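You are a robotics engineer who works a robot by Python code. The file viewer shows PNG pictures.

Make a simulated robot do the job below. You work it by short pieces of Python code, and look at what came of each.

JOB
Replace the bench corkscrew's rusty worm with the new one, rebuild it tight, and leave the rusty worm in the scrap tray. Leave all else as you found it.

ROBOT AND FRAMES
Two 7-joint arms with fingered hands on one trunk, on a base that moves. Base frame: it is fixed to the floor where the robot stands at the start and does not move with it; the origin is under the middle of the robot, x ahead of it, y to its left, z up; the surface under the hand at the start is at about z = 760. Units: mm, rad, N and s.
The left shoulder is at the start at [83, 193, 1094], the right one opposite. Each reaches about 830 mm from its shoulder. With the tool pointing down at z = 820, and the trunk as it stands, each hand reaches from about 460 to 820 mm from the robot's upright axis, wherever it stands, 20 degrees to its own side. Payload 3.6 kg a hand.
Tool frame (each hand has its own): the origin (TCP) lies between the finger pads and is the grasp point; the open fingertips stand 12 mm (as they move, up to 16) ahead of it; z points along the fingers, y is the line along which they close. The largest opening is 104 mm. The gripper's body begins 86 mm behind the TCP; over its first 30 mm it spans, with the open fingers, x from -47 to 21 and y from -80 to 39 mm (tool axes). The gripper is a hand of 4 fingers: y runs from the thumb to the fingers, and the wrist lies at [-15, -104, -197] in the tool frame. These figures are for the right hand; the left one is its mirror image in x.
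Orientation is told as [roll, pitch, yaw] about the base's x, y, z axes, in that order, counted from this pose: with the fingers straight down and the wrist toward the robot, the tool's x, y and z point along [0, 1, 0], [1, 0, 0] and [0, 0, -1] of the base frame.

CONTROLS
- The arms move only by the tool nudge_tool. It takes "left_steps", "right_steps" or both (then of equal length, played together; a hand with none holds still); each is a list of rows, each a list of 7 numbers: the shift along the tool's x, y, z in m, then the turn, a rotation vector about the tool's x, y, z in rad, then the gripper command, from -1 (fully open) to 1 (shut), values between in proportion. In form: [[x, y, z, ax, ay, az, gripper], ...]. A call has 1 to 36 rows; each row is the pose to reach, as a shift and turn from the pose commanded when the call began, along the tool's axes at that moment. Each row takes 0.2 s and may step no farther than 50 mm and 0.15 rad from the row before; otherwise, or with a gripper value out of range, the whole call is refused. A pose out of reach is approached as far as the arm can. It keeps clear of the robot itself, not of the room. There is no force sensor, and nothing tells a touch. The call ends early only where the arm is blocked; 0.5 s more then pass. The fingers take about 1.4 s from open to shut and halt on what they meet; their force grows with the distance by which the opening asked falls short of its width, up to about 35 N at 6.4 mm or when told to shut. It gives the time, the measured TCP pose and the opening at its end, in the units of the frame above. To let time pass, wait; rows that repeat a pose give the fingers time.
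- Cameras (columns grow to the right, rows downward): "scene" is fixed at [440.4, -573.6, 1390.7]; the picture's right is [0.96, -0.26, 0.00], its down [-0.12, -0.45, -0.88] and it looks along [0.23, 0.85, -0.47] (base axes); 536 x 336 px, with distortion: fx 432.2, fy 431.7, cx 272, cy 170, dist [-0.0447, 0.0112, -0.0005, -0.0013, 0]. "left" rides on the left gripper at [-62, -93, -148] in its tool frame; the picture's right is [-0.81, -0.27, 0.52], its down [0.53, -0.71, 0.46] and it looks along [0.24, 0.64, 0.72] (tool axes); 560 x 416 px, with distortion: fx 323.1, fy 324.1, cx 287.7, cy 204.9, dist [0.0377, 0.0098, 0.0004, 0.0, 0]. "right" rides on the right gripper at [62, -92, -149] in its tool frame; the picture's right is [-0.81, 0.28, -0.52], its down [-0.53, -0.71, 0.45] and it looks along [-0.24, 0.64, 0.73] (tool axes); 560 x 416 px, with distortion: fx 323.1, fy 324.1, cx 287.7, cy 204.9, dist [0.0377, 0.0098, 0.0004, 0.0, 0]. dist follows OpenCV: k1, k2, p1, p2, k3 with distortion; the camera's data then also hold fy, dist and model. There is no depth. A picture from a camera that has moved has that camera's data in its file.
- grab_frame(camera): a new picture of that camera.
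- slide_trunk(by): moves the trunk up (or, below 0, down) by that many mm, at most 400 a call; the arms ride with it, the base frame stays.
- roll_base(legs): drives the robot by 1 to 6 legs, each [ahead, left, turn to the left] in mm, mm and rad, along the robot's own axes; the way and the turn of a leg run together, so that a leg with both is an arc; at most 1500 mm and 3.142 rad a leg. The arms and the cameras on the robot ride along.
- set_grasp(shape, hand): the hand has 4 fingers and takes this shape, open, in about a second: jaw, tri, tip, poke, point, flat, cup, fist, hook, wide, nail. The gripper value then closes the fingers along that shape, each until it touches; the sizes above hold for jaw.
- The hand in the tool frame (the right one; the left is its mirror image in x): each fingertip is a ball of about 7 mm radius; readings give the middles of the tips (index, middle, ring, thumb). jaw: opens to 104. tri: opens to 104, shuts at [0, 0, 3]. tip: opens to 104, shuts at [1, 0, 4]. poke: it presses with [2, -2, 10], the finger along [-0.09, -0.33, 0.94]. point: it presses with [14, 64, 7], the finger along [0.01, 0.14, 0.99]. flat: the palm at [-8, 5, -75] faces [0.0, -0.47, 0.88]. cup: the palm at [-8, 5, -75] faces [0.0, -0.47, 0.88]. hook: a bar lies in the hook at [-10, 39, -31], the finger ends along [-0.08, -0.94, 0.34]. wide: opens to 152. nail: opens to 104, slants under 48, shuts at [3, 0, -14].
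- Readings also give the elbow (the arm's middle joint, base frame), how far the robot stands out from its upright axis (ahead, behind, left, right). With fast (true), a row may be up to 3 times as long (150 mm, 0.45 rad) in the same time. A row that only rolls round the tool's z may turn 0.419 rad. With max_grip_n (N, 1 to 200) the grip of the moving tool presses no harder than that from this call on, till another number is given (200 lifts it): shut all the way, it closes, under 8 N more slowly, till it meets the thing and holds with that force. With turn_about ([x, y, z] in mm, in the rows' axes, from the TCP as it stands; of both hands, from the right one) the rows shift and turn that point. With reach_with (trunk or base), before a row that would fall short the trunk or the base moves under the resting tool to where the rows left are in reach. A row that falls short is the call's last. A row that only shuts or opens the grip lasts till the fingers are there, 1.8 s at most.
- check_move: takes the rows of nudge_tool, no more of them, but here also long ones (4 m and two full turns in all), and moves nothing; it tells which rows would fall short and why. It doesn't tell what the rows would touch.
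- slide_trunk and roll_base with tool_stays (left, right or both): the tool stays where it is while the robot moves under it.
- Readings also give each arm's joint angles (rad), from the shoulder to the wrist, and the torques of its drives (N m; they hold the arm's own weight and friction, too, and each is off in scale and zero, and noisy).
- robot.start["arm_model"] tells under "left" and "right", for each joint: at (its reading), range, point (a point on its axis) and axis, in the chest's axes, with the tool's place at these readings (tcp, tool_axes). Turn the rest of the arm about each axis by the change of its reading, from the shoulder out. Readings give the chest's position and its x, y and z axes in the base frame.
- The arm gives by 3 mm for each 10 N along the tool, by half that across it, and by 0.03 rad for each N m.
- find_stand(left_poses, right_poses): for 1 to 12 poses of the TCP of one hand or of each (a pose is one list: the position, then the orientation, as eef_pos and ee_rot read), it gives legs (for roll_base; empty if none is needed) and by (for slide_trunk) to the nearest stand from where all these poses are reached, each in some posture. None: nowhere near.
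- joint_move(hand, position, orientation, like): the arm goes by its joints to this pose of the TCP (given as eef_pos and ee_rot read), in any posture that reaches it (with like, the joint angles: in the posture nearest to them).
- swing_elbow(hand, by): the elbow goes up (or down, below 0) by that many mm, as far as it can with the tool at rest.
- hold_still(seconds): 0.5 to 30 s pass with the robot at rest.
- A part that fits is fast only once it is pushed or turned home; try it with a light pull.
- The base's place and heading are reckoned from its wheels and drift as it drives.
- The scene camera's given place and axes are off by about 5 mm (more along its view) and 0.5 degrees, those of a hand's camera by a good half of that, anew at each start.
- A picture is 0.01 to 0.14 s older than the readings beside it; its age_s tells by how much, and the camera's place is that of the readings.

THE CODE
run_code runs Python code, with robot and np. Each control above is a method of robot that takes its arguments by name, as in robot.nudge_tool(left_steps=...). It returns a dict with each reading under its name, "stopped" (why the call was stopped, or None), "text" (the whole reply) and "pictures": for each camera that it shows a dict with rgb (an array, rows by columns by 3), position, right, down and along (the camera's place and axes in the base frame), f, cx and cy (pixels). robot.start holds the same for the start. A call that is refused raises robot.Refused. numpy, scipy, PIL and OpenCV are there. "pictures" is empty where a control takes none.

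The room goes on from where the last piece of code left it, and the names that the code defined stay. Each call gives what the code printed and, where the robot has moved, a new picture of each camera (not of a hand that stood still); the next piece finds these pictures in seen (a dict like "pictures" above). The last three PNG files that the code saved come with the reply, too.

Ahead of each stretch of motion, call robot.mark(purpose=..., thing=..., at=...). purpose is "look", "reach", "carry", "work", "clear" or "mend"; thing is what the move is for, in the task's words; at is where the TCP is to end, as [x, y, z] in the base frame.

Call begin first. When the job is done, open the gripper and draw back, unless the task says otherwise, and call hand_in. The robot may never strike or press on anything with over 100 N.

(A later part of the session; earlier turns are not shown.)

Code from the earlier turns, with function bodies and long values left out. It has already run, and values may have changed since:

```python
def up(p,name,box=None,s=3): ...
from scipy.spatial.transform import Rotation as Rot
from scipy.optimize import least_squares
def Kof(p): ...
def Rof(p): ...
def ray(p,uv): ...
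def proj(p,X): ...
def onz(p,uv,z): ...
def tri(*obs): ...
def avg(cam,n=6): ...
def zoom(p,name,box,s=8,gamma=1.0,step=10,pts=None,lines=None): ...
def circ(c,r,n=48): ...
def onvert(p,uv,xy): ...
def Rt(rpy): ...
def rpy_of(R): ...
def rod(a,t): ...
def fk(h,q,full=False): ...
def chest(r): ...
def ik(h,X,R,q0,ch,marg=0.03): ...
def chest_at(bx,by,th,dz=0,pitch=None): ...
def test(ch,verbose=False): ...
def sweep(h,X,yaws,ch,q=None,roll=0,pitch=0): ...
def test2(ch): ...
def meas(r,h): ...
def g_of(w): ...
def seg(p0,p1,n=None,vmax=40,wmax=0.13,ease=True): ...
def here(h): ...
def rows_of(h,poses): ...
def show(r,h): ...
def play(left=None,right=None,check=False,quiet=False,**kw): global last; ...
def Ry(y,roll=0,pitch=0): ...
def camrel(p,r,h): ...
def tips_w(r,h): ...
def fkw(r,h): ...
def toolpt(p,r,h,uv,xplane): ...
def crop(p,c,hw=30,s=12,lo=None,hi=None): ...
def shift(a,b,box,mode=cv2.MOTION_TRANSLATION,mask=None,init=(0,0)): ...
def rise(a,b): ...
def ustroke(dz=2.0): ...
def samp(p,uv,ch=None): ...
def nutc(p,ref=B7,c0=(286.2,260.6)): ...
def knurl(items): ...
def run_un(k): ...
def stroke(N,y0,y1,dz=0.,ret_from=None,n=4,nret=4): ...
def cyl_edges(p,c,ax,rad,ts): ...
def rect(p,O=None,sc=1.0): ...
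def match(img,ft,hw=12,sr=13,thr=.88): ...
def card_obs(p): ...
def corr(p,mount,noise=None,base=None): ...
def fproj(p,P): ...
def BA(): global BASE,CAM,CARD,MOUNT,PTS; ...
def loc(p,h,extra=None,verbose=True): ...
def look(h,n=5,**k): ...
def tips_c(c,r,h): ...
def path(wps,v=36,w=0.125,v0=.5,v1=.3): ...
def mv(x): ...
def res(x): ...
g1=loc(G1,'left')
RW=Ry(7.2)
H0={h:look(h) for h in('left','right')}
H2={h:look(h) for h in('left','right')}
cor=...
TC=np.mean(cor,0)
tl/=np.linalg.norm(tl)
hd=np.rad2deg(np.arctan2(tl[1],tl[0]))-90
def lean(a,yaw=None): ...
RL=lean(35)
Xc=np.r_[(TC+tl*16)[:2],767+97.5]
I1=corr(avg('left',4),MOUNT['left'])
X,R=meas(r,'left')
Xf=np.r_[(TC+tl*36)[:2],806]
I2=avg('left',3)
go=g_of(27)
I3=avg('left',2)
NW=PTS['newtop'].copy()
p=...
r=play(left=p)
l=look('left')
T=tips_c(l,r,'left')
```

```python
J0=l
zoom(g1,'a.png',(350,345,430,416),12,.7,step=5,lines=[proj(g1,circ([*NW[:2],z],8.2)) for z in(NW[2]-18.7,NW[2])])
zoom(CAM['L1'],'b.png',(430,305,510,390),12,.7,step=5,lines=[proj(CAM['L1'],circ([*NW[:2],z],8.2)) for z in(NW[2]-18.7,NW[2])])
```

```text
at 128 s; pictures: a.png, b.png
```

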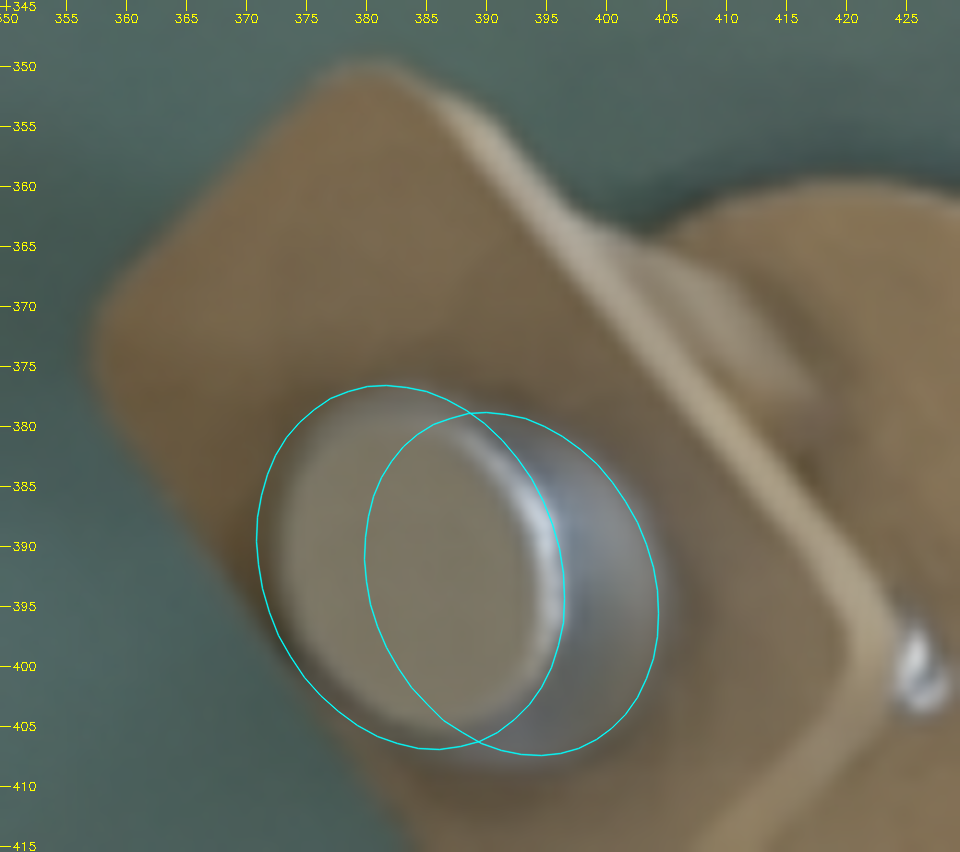

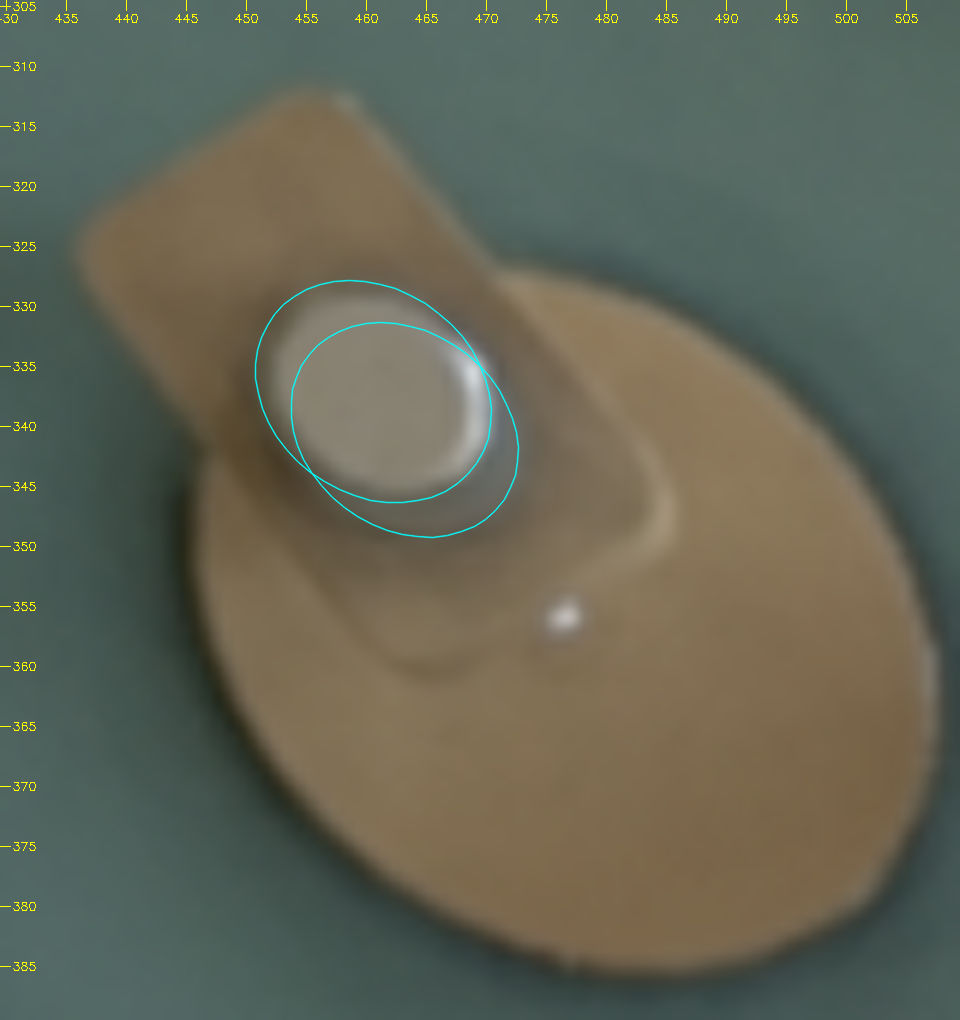

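```python
NG=np.array([609.2,279.7,888.8])
r=play(left=[(NG+[0,0,z],RW,go) for z in(12,4,0)]+[(NG,RW,1.)],max_grip_n=8)
K0=look('left'); zoom(K0,'a.png',(240,200,420,380),5,.7)
print(shift(H0['left'],K0,(268,250,292,275)))
```

```text
left t 129.7 pos [608.5 280.  889.5] rpy deg [-0.11  0.06  7.33] w 7.4 | err [-0.7  0.3  0.7] [-0.12  0.04  0.13]
   q [2.042, 1.274, -1.494, 2.286, 0.934, -1.319, 1.216] tq [7.69, 0.2, 4.8, 0.66, -0.66, 0.36, 0.15] tips [[-10.1, 10.2, 4.9], [9.6, 11.0, 4.1], [25.2, -6.6, -58.4], [0.0, -13.1, 2.7]] elbow [329.0, 513.7, 1087.2]
loc left 18 corr [-0.1   0.69  0.36 -0.44 -0.6   0.8 ] tcp [609.42 281.48 888.34] [-0.02 -0.13  7.29]
(array([-1.82,  0.17]), 0.497)
at 130 s; pictures: scene, left, a.png
```

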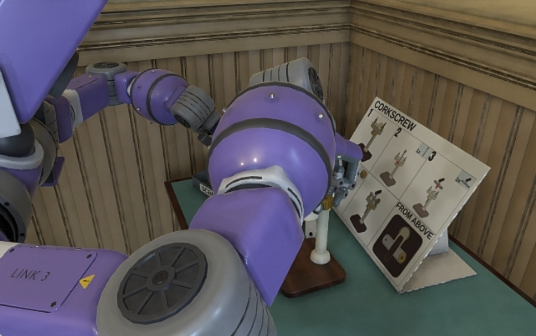

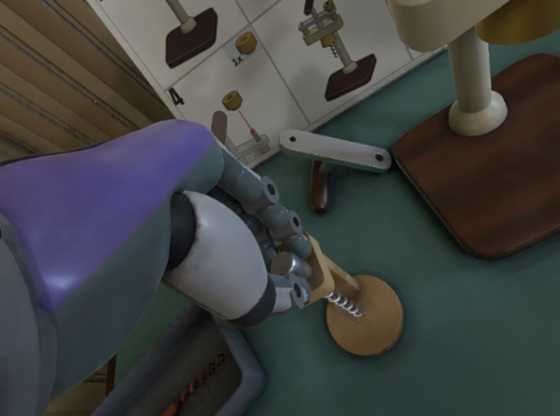

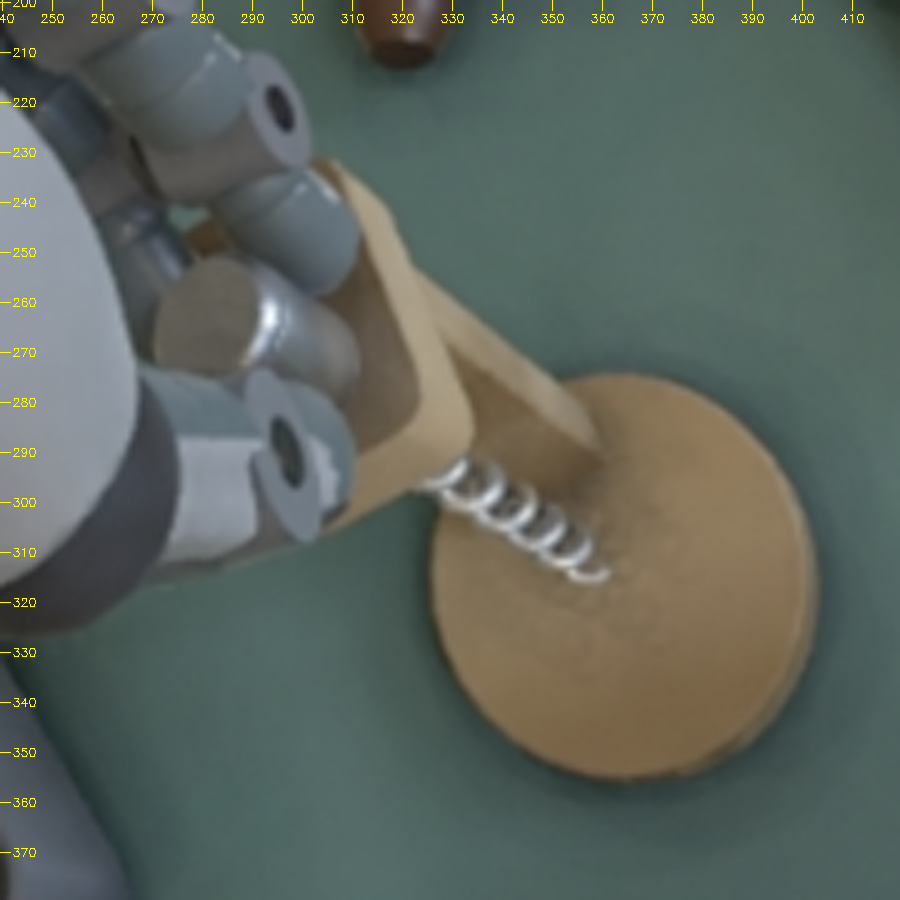

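```python
robot.mark(purpose='carry',thing="new worm",at=[679.8,116.2,964.5])
r=play(left=[(NG+[0,0,z],RW,1.) for z in(3,9,18,30,44)],max_grip_n=8)
K1=look('left'); 
sb=onz(K0,(363.5,314.7),764.3); print(sb)
zoom(K1,'a.png',(240,200,420,380),6,.7,lines=[proj(K1,circ(sb,35))])
```

```text
left t 131.2 pos [609.8 280.7 932.7] rpy deg [-0.11  0.06  7.22] w 5.7 | err [ 0.6  1.  -0.1] [-0.12  0.04  0.02]
   q [2.115, 1.265, -1.414, 2.278, 1.059, -1.401, 1.162] tq [7.81, -0.67, 4.99, -0.43, -0.72, 0.44, 0.1] tips [[-8.8, 10.1, 4.9], [9.6, 11.0, 4.1], [24.0, -4.9, -65.1], [0.9, -13.4, 3.3]] elbow [330.0, 510.8, 1095.5]
loc left 26 corr [-0.13  0.2  -0.57 -0.3  -0.35  0.71] tcp [610.47 281.21 932.09] [-0.04 -0.01  7.31]
[608.16 279.03 764.3 ]
at 131 s; pictures: scene, left, a.png
```

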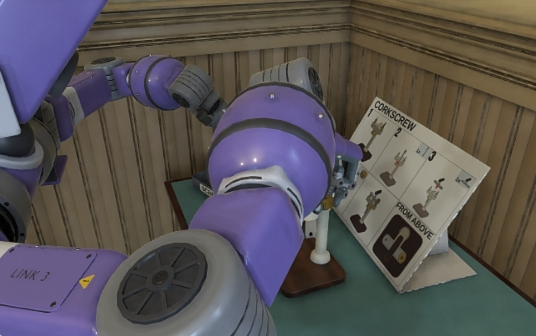

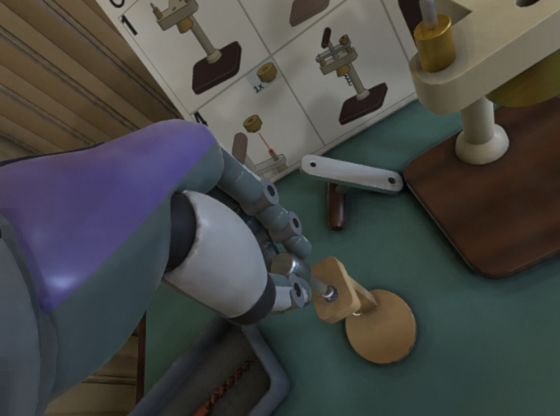

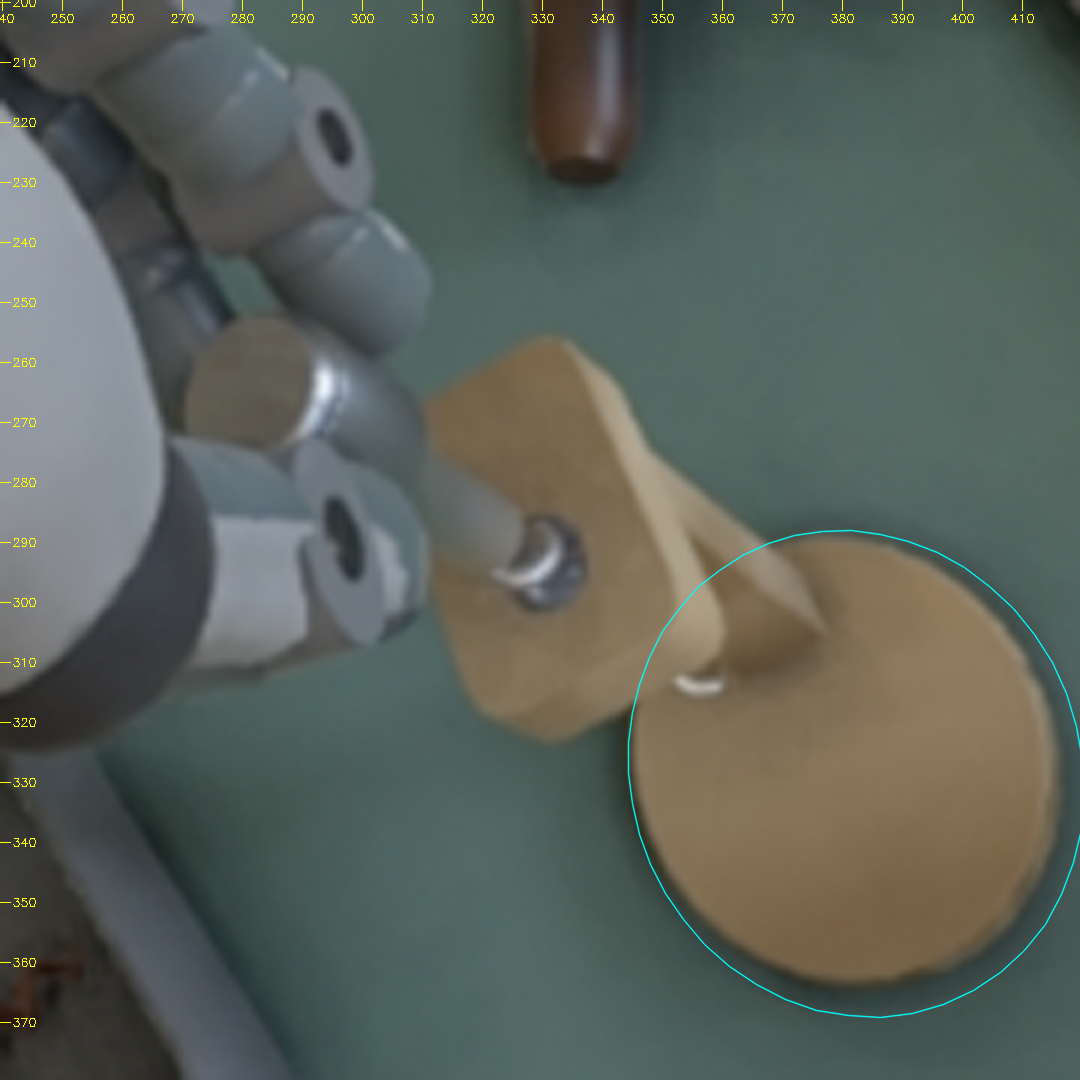

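```python
p=[(NG+[0,0,z],RW,1.) for z in(56,72,90,108,128)]
p+=path([p[-1],([612,272,1050],RW,1.),([630,205,1106],RW,1.),([668,125,1108],RW,1.),([679.8,116.2,1094],RW,1.),([679.8,116.2,1078.5],RW,1.)],v=28,v0=.8,v1=.2)
print([q[0].round().tolist() for q in p]); play(left=p,check=True)
r=play(left=p,max_grip_n=8)
K2={h:look(h) for h in('left','right')}
zoom(K2['left'],'a.png',(260,230,420,370),7,.7)
zoom(K2['right'],'b.png',(90,0,230,170),7,.7)
```

```text
[[609.0, 280.0, 945.0], [609.0, 280.0, 961.0], [609.0, 280.0, 979.0], [609.0, 280.0, 997.0], [609.0, 280.0, 1017.0], [611.0, 275.0, 1042.0], [615.0, 263.0, 1066.0], [619.0, 245.0, 1086.0], [625.0, 223.0, 1101.0], [632.0, 198.0, 1106.0], [642.0, 172.0, 1107.0], [653.0, 147.0, 1108.0], [666.0, 127.0, 1108.0], [678.0, 117.0, 1099.0], [680.0, 116.0, 1087.0], [680.0, 116.0, 1079.0]]
16 rows: every row is in reach
left fingertips at the last pose, as now bent (base frame): [[689.0, 109.0, 1073.0], [688.0, 127.0, 1074.0], [670.0, 140.0, 1143.0], [665.0, 116.0, 1075.0]]
left t 134.9 pos [ 678.   114.8 1078.5] rpy deg [-0.11  0.06  7.33] w 6.5 | err [-1.8 -1.4 -0. ] [-0.12  0.04  0.13]
   q [2.45, 0.59, -1.363, 1.789, 1.269, -1.714, 1.26] tq [11.71, -1.26, 5.01, -0.72, -0.87, 0.54, 0.2] tips [[-8.7, 9.7, 3.7], [9.6, 11.0, 4.1], [24.3, -4.7, -64.5], [-0.6, -12.1, 3.1]] elbow [467.1, 369.6, 1181.7]
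loc left 41 corr [-0.92  1.43 -0.09 -0.35  0.49  0.96] tcp [ 679.12  117.62 1078.6 ] [-0.03 -0.01  7.26]
loc right 44 corr [ 0.02 -0.21  0.11  0.79 -0.47  1.44] tcp [ 664.43  -44.27 1034.56] [-0.16  0.07 29.99]
at 135 s; pictures: scene, left, a.png, b.png
```

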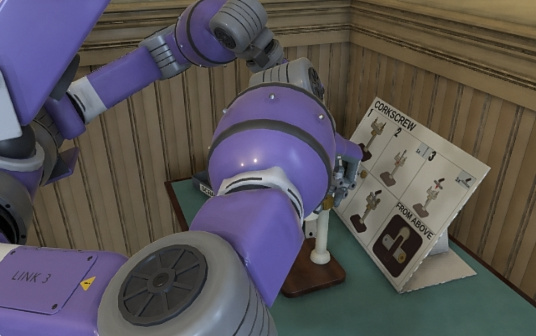

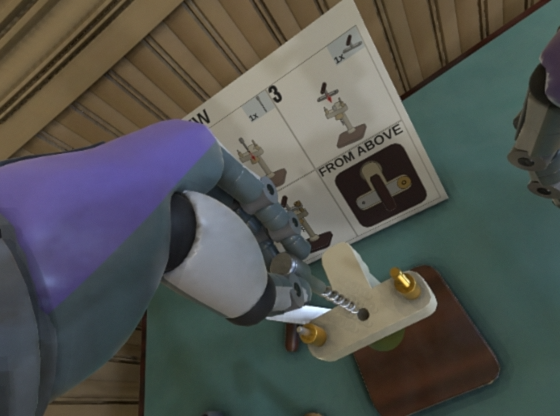

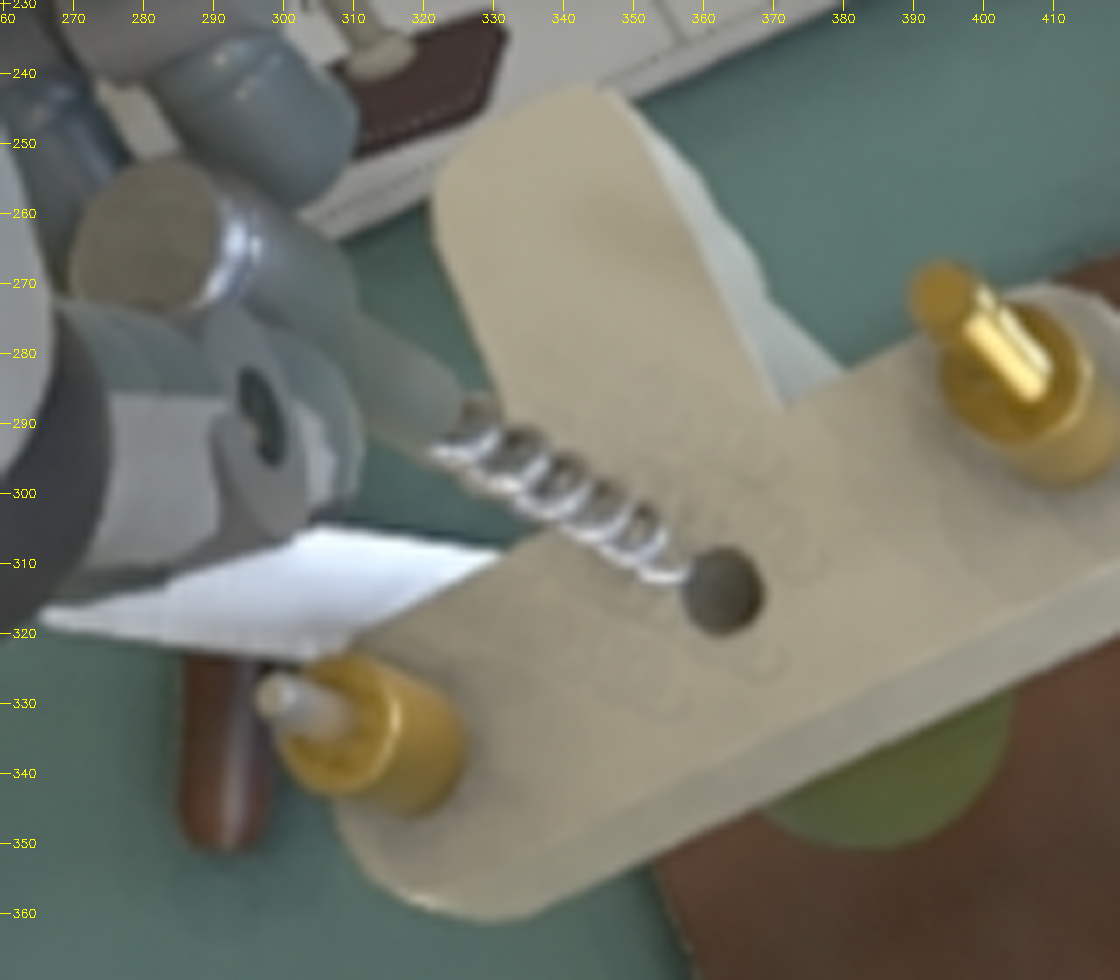

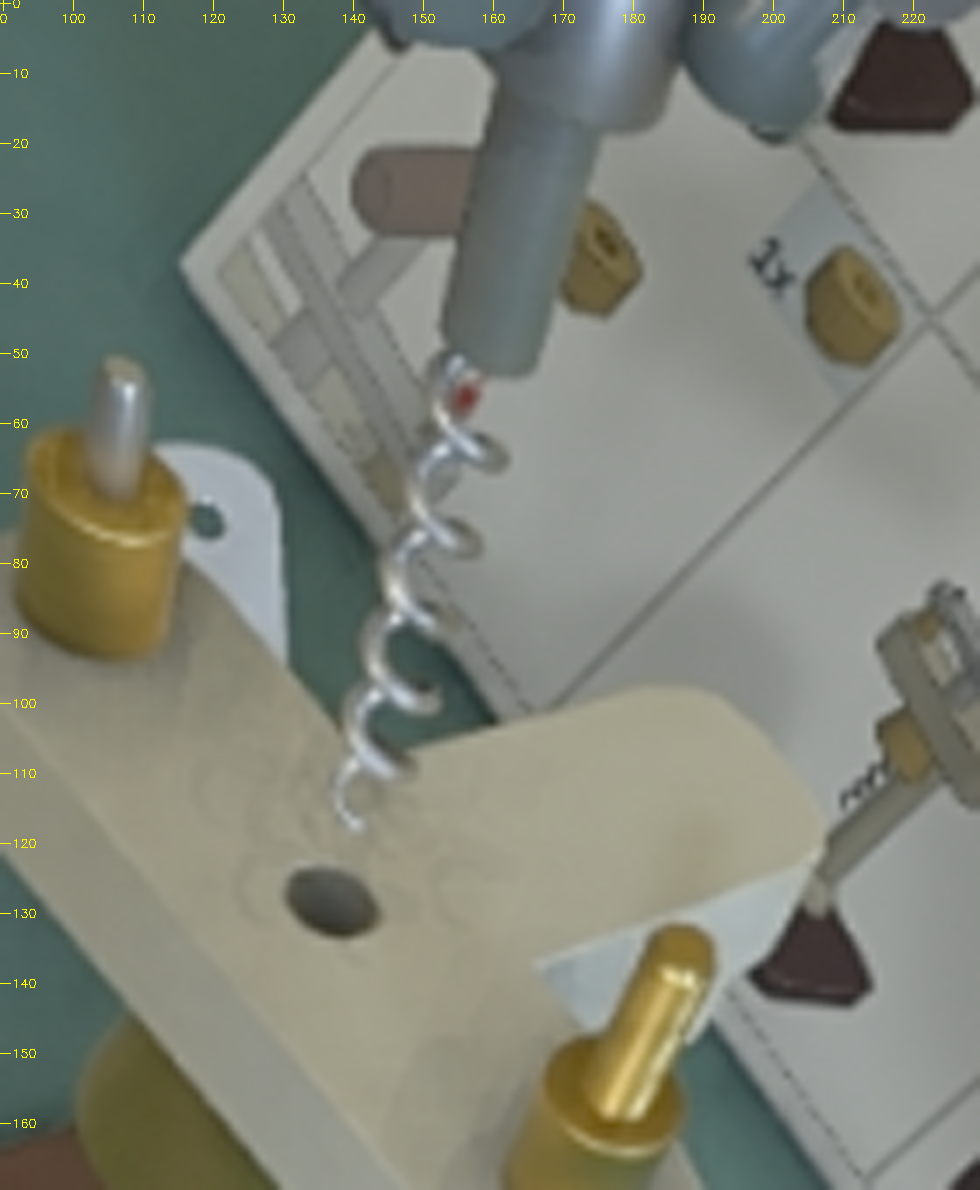

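```python
def fit_axis(obs,x0,z0):
    rays=[(ray(p,uv),g) for p,uvs,g in obs for uv in uvs]; ng=max(g for _,g in rays)+1
    def res(x):
        c=np.array([x[0],x[1],z0]);a=np.array([x[2],x[3],1.]);out=[]
        for (o,dd),g in rays:
            n=np.cross(a,dd);n/=np.linalg.norm(n);out.append(abs((c-o)@n)-x[4+g])
        return out
    s=least_squares(res,np.r_[x0,0,0,[4.5]*ng]); return s.x,np.round(s.fun,2)
kl,kr=K2['left'],K2['right']
HO=tri((kl,(363,314)),(kr,(137,128.4))); print('hole',HO)
x,f=fit_axis([(kl,[(330,286),(336.3,290.3),(342.3,294.3),(347.8,298),(353,302),(322.5,295),(331,300.3),(337.5,304.3),(343.5,307.7),(348.7,310.7),(353,313)],0),
 (kr,[(151.2,55),(147.5,68),(144,81),(141.2,92),(138.5,102),(162.2,65),(158.4,77),(155,89),(152.4,99.5),(148.8,109)],0),
 (kr,[(158.7,20),(152.7,46),(174.7,20),(166.7,49)],1),(kl,[(311,273.8),(322,281.3),(312,288.3),(320,292.7)],1)],HO[0][:2],949.5)
print(x,np.rad2deg(x[2:4]),f)
hl,hr=H2['left'],H2['right']
x2,f=fit_axis([(hl,[(332,286),(339,290.3),(345.7,294),(352,297.8),(358,300.7),(324,295.3),(331,299.3),(338.5,303.3),(345,306.7),(351,309.7),(356,312)],0),
 (hr,[(150.8,56),(147.7,69),(145,82),(142.5,94),(140.3,104),(163.2,66.5),(160,79.5),(156.7,91.5),(154,102),(151.2,112.5)],0)],HO[0][:2],949.5)
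print(x2,np.rad2deg(x2[2:4]),f)
```

```text
hole (array([679.8 , 116.73, 949.5 ]), [array([-0.,  0.]), array([0., 0.])])
[681.45 118.04  -0.05  -0.05   3.91   3.72] [-2.85 -2.66] [-0.05 -0.06 -0.02  0.01 -0.29 -0.16 -0.01  0.09 -0.   -0.06 -0.23 -0.29 -0.02  0.14  0.17  0.29  0.15 -0.01  0.07  0.4  -0.1   0.44  0.29  0.08  0.25 -0.2
 -0.24 -0.22 -0.41]
[680.07 112.85  -0.03   0.01   4.17] [-1.82  0.71] [-0.11 -0.25 -0.14 -0.24  0.15 -0.43 -0.17 -0.04  0.03  0.01 -0.14  0.08  0.26  0.19  0.11  0.11  0.06  0.18  0.09  0.14  0.13]
at 135 s; pictures: none, as the robot has not moved
```

```python
zoom(kl,'a.png',(315,278,375,325),20,.8,step=5)
zoom(kr,'b.png',(125,42,175,138),13,.8,step=5)
zoom(hl,'c.png',(315,278,375,325),20,.8,step=5)
```

```text
at 135 s; pictures: a.png, b.png, c.png
```

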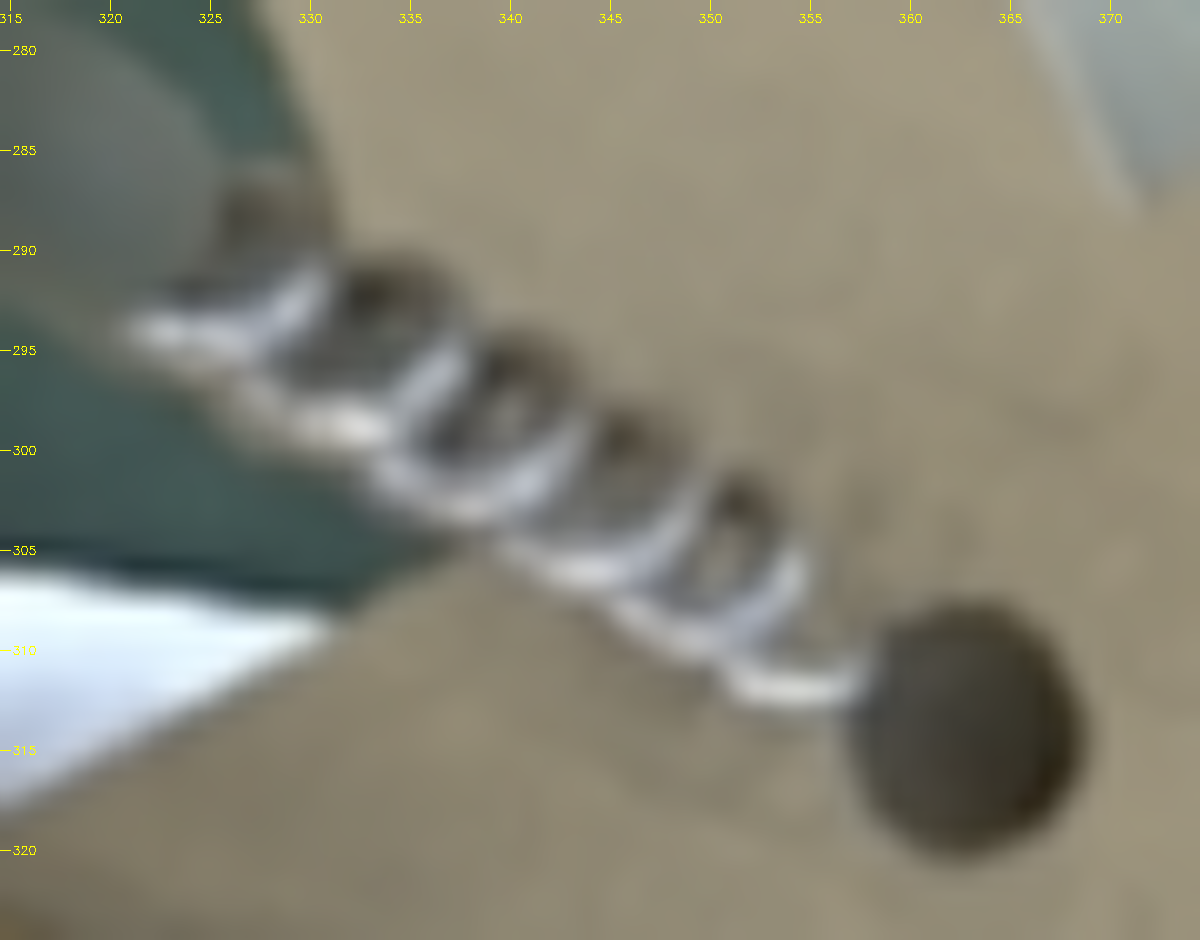

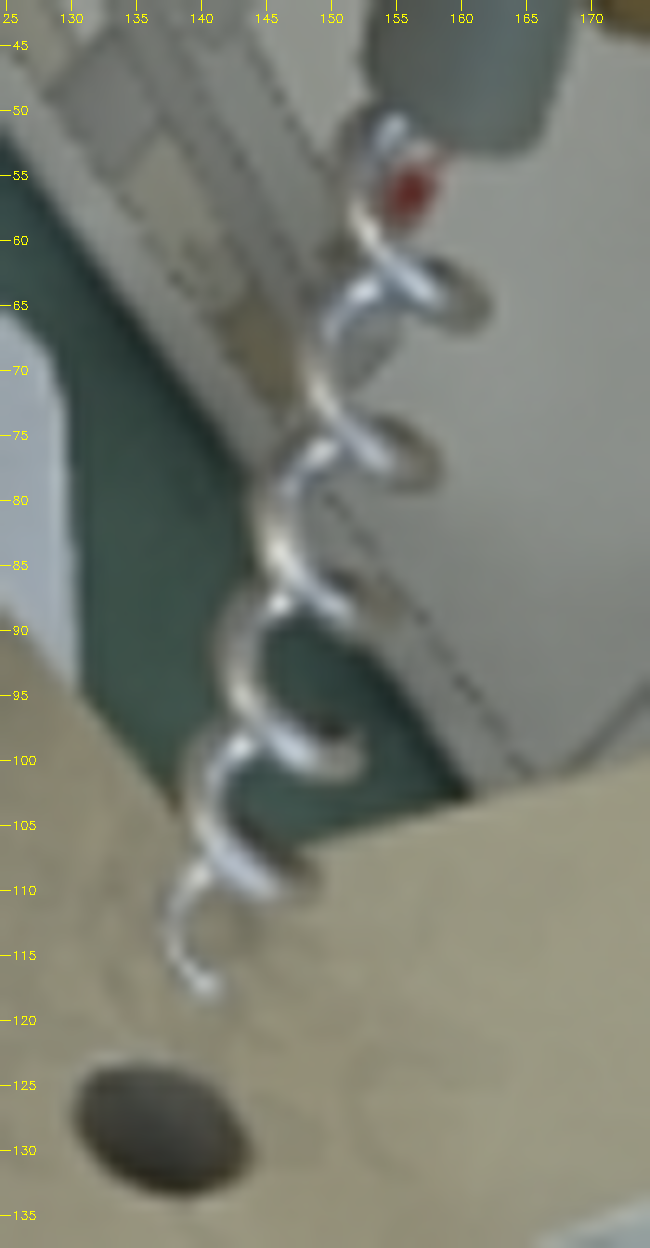

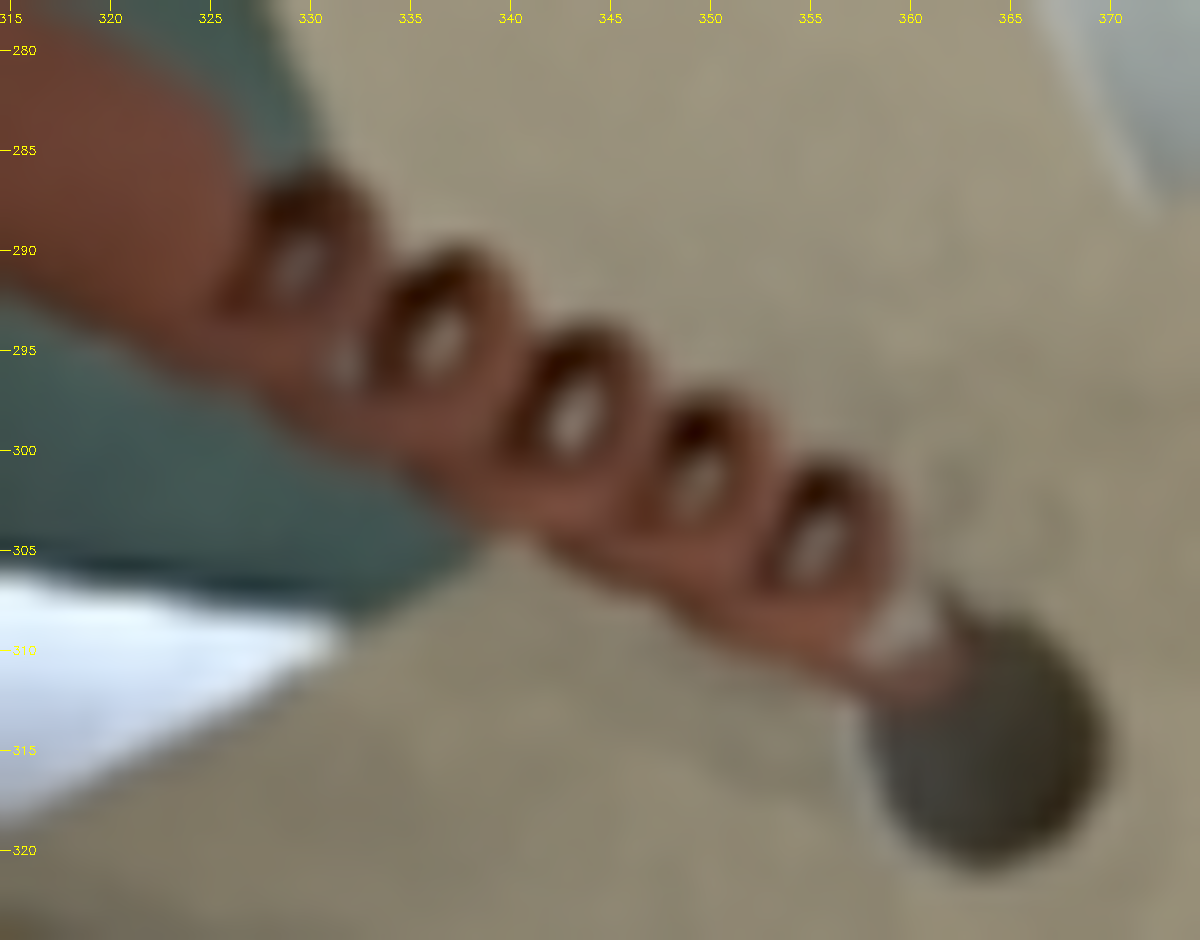

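```python
pr_=np.array([(152,55),(152.7,59),(155,62.5),(158,65),(160.8,65),(152.7,63.8),(149.7,67),(149,71),(151,75),(154,77.5),(157,77.2),(149.3,76.2),(146.3,79.5),(145.8,84),(148,87),(151,88.8),(153.7,88.5),(146,88),(143.2,91),(143,95),(145,98),(147.5,99.8),(151,100),(143,99),(140.5,102),(140.3,105.5),(142.5,108.5),(145,110),(147.7,109.3),(140,108.7),(138,112),(138.2,115),(140.5,117.5)])
pl_=np.array([(326,294.3),(329.3,293),(330.3,290.5),(328,287),(332,298.8),(335.5,297),(337.3,294.5),(334.5,291.3),(338,302.8),(341.3,301.5),(343.3,298.5),(340.7,295.2),(344,306),(347.3,305),(349,302),(346,299),(349.5,309.3),(352.7,308),(354.3,305.5),(351.5,302.3),(354,312),(357.3,311.3)])
def helix(x,zs=np.arange(956,1034,.08)):
    th=x[6]+2*np.pi*(zs-990)/x[5]
    return np.c_[x[0]+x[2]*(zs-949.5)+x[4]*np.cos(th),x[1]+x[3]*(zs-949.5)+x[4]*np.sin(th),zs]
def hres(x):
    Hh=helix(x);out=[]
    for c,pp in((kr,pr_),(kl,pl_)):
        uv=fproj(c,Hh); out.append(np.linalg.norm(uv[None]-pp[:,None],axis=2).min(1))
    out.append(fproj(kl,[x[0]+x[2]*132,x[1]+x[3]*132,949.5+132])[0]-[280.8,266.3])
    return np.concatenate(out)
best=[]
for ph in np.arange(0,6.28,.8):
    for dx in(-3,0,3):
        s=least_squares(hres,[680+dx,117+dx,-dx/130,-dx/130,3,11.5,ph],x_scale=[1,1,.01,.01,.3,.2,.3],max_nfev=40); best.append((s.cost,s.x))
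best.sort(key=lambda a:a[0])
for c,x in best[:6]: print(round(c,2),x,np.rad2deg(x[2:4]))
x=best[0][1]
zoom(kl,'a.png',(315,278,375,325),15,.8,step=5,lines=[fproj(kl,helix(x))])
zoom(kr,'b.png',(125,42,175,138),10,.8,step=5,lines=[fproj(kr,helix(x))])
print('tip',tri((kl,(358.3,310)),(kr,(141,117.8))))
```

```text
31.69 [673.82 115.41   0.03   0.01   6.07  10.82   3.77] [1.7  0.84]
33.61 [674.48 116.7    0.02   0.     6.23  11.05   4.32] [1.38 0.26]
36.35 [678.48 120.8   -0.    -0.02   6.25  11.08   5.57] [-0.2  -1.36]
36.8 [681.53 120.8   -0.03  -0.03   5.63  11.98   5.19] [-1.52 -1.57]
37.35 [678.19 121.46  -0.    -0.03   6.37  11.42   4.11] [-0.1  -1.89]
38.24 [675.77 118.07   0.01  -0.01   6.2   11.25   5.12] [ 0.74 -0.36]
tip (array([679.05, 115.02, 965.6 ]), [array([ 0. , -0.1]), array([-0.1, -0. ])])
at 135 s; pictures: a.png, b.png
```

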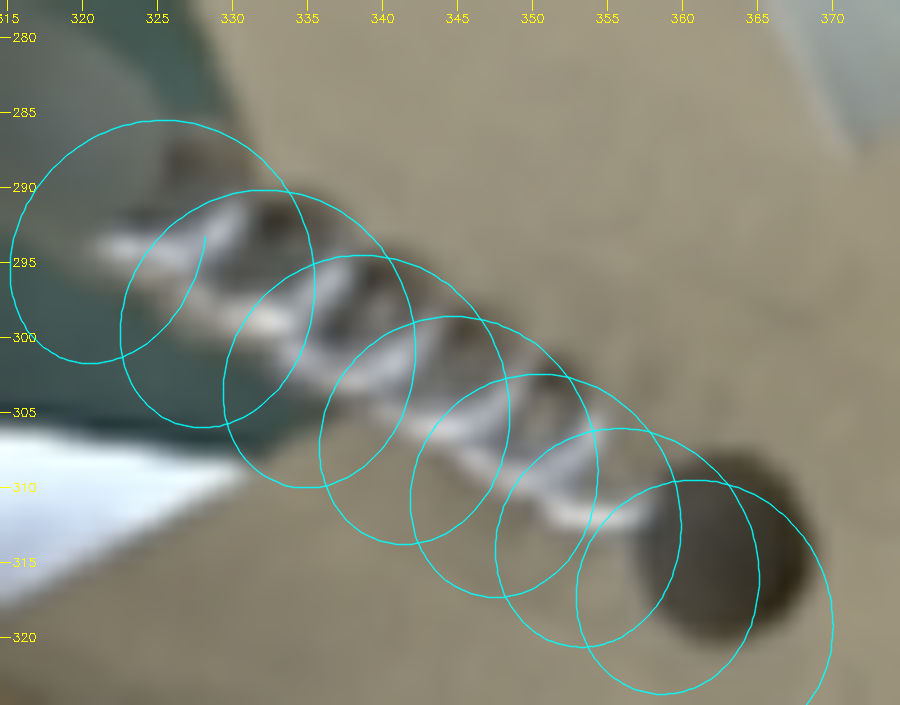

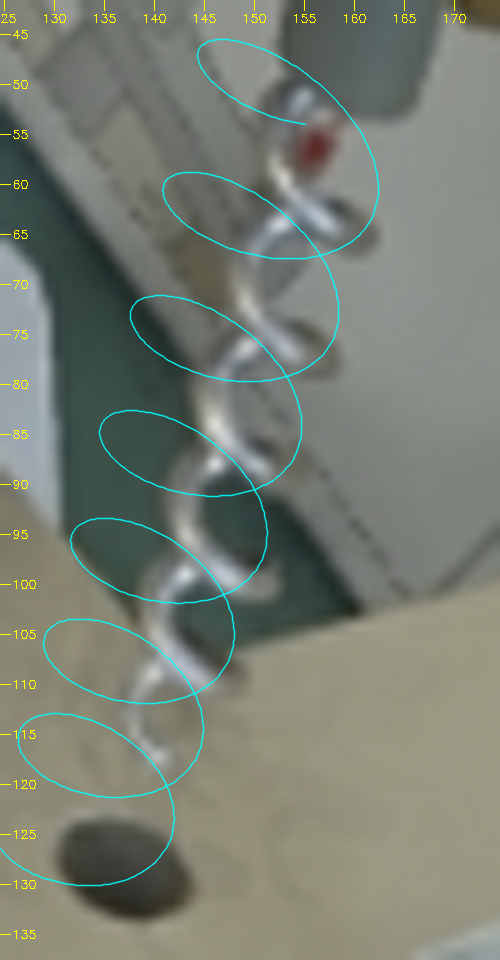

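```python
best=[]
for ph in np.arange(0,6.28,.8):
    for dx in(-3,0,3):
        s=least_squares(hres,[680+dx,117+dx,-dx/130,-dx/130,3,-11.2,ph],x_scale=[1,1,.01,.01,.3,.2,.3],max_nfev=40); best.append((s.cost,s.x))
best.sort(key=lambda a:a[0])
for c,x in best[:6]: print(round(c,2),x,np.rad2deg(x[2:4]))
x=best[0][1]
zoom(kl,'a.png',(315,278,375,325),15,.8,step=5,lines=[fproj(kl,helix(x))])
zoom(kr,'b.png',(125,42,175,138),10,.8,step=5,lines=[fproj(kr,helix(x))])
print('hole dia',np.linalg.norm(onz(kl,(357,314.3),949.5)-onz(kl,(368.8,314.3),949.5)),np.linalg.norm(onz(kr,(130.2,127),949.5)-onz(kr,(143.8,130),949.5)))
```

```text
1.93 [681.99 117.62  -0.03  -0.01   3.35 -11.76   2.81] [-1.69 -0.32]
1.97 [681.61 117.12  -0.03  -0.     3.33 -11.63   3.1 ] [-1.49 -0.05]
2.03 [682.12 117.75  -0.03  -0.01   3.36 -11.8    2.73] [-1.76 -0.39]
2.09 [682.12 117.74  -0.03  -0.01   3.36 -11.78   2.71] [-1.74 -0.35]
2.11 [682.21 117.84  -0.03  -0.01   3.37 -11.83   2.67] [-1.81 -0.43]
2.33 [682.29 117.96  -0.03  -0.01   3.37 -11.82   2.58] [-1.81 -0.45]
hole dia 10.308052789572832 10.35602771015894
at 135 s; pictures: a.png, b.png
```

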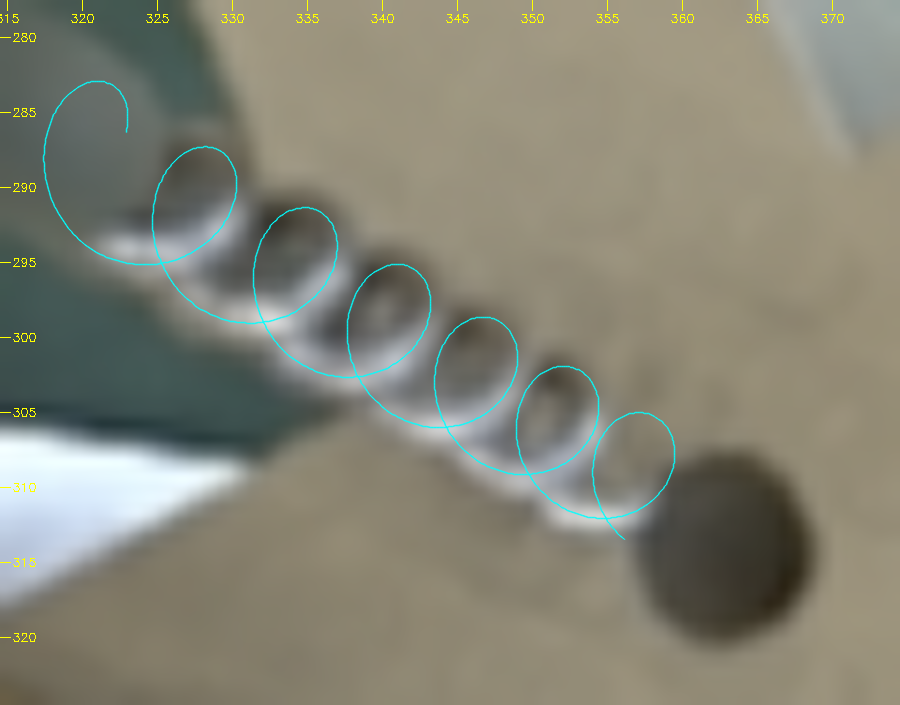

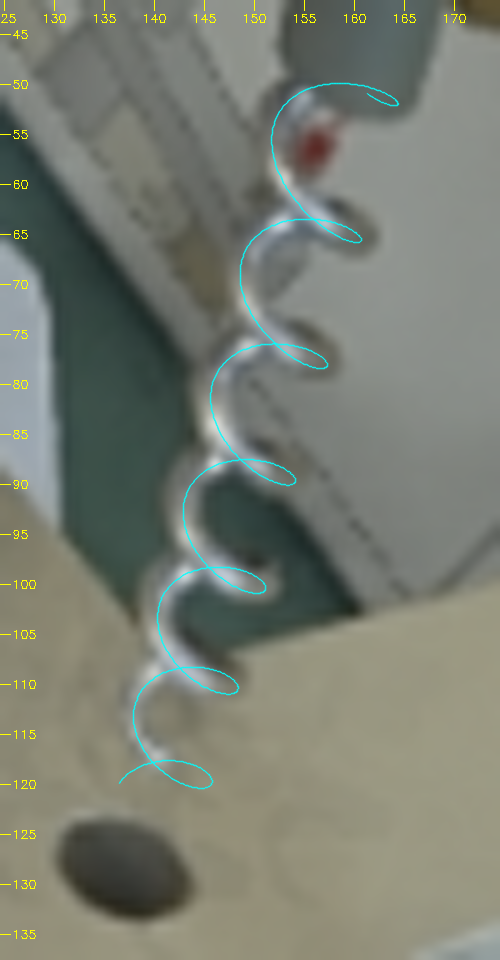

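```python
a=np.array([x[2],x[3],1.]);a/=np.linalg.norm(a)
Rc=Rot.from_rotvec(np.cross(a,[0,0,1])*.9).as_matrix()
tipw=np.array([x[0]+x[2]*15.5,x[1]+x[3]*15.5,965.]); Xt=kl['tcp'][0]
newtcp=np.r_[HO[0][:2],953.5]+Rc@(Xt-tipw); dX=newtcp-Xt; print(dX)
X,R,g=here('left'); tgt=(X+dX,Rc@R,1.)
r=play(left=seg(here('left'),tgt,n=3),max_grip_n=8)
K3={h:look(h) for h in('left','right')}
Hh=(helix(x)-Xt)@kl['tcp'][1]   # in the tool frame
Hw=Hh@K3['left']['tcp'][1].T+K3['left']['tcp'][0]; Hw=Hw[Hw[:,2]>953]
zoom(K3['left'],'a.png',(315,278,375,325),15,.8,step=5,lines=[fproj(K3['left'],Hw),fproj(K3['left'],circ(HO[0],5.15))])
zoom(K3['right'],'b.png',(120,52,170,140),11,.8,step=5,lines=[fproj(K3['right'],Hw),fproj(K3['right'],circ(HO[0],5.15))])
print(Hw[:147].mean(0),Hw[-147:].mean(0),shift(kl,K3['left'],(318,282,352,306)))
```

```text
[  1.27  -0.23 -11.48]
left t 135.8 pos [ 680.5  115.1 1067.1] rpy deg [0.06 1.6  7.28] w 6.5 | err [-0.57 -0.87  0.08] [0.14 0.08 0.07]
   q [2.428, 0.585, -1.368, 1.773, 1.269, -1.705, 1.253] tq [11.77, -2.03, 5.1, -0.79, -0.61, 0.34, 0.1] tips [[-8.7, 9.7, 3.7], [9.6, 11.0, 4.1], [24.3, -4.7, -64.5], [-0.6, -12.1, 3.1]] elbow [469.7, 367.8, 1176.0]
loc left 40 corr [ 0.18  1.18 -1.88 -1.45 -0.18  1.15] tcp [ 681.94  117.04 1066.74] [0.02 1.51 7.29]
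loc right 42 corr [ 0.07 -0.16  0.11  0.63 -0.27  1.54] tcp [ 664.53  -44.28 1034.53] [-0.16  0.09 29.98]
[681.33 116.65 958.77] [ 681.16  116.47 1016.23] (array([ 0.61, -1.23]), 0.577)
at 136 s; pictures: scene, left, a.png, b.png
```

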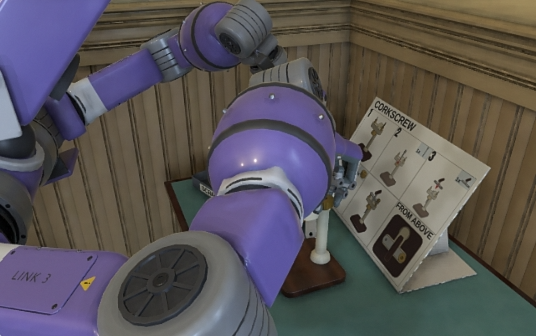

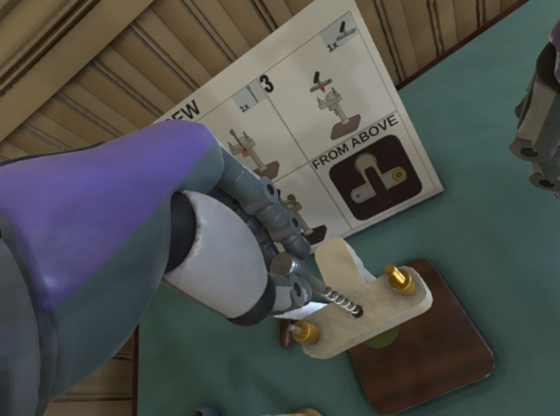

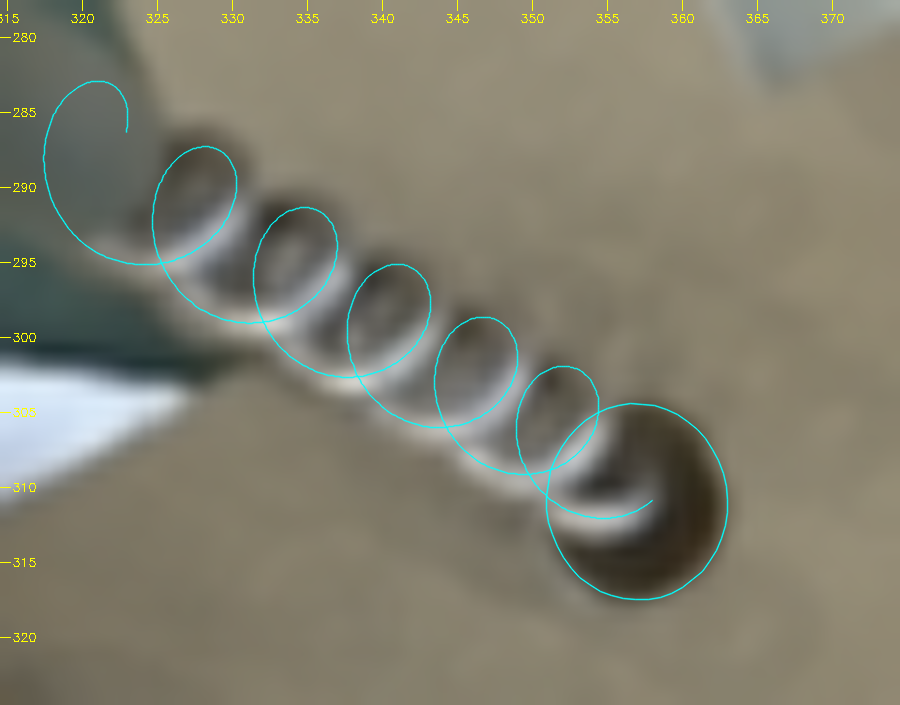

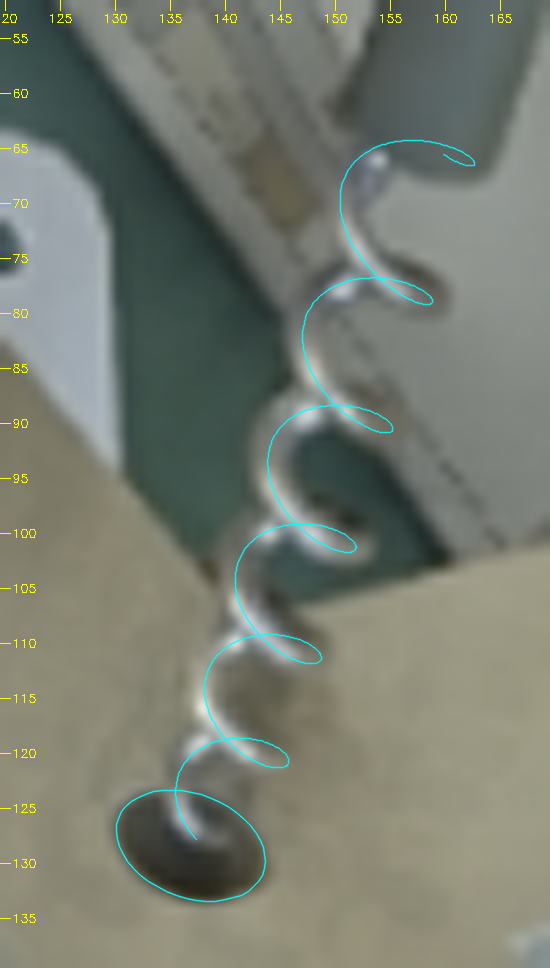

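```python
def wcheck(name=True):
    Kx={h:look(h,verbose=False) for h in('left','right')}
    Hw=Hh@Kx['left']['tcp'][1].T+Kx['left']['tcp'][0]; print('axis low',Hw[110:257].mean(0),'top',Hw[-147:].mean(0),'tcp',Kx['left']['tcp'][0])
    Hw=Hw[110:]
    zoom(Kx['left'],'a.png',(275,245,375,325),11,.8,step=5,lines=[fproj(Kx['left'],Hw),fproj(Kx['left'],circ(HO[0],5.15))])
    zoom(Kx['right'],'b.png',(110,30,180,200),7,.8,step=10,lines=[fproj(Kx['right'],Hw),fproj(Kx['right'],circ(HO[0],5.15))])
    return Kx
X,R,g=here('left')
r=play(left=[(X+[-1.5,0,-.7],R,1.),(X+[-1.5,0,-2],R,1.)],max_grip_n=8)
K4=wcheck()
```

```text
left t 136.5 pos [ 679.2  115.5 1063.2] rpy deg [0.06 1.6  7.28] w 6.5 | err [-0.37 -0.47 -1.82] [0.14 0.08 0.07]
   q [2.423, 0.588, -1.368, 1.785, 1.265, -1.705, 1.26] tq [11.81, -1.03, 4.81, -0.73, -0.81, 0.53, 0.19] tips [[-8.7, 9.7, 3.7], [9.6, 11.0, 4.1], [24.3, -4.7, -64.5], [-0.6, -12.1, 3.1]] elbow [472.0, 368.8, 1171.7]
axis low [679.67 116.73 955.74] top [ 679.51  116.52 1013.21] tcp [ 680.29  117.06 1063.72]
at 137 s; pictures: scene, left, a.png, b.png
```

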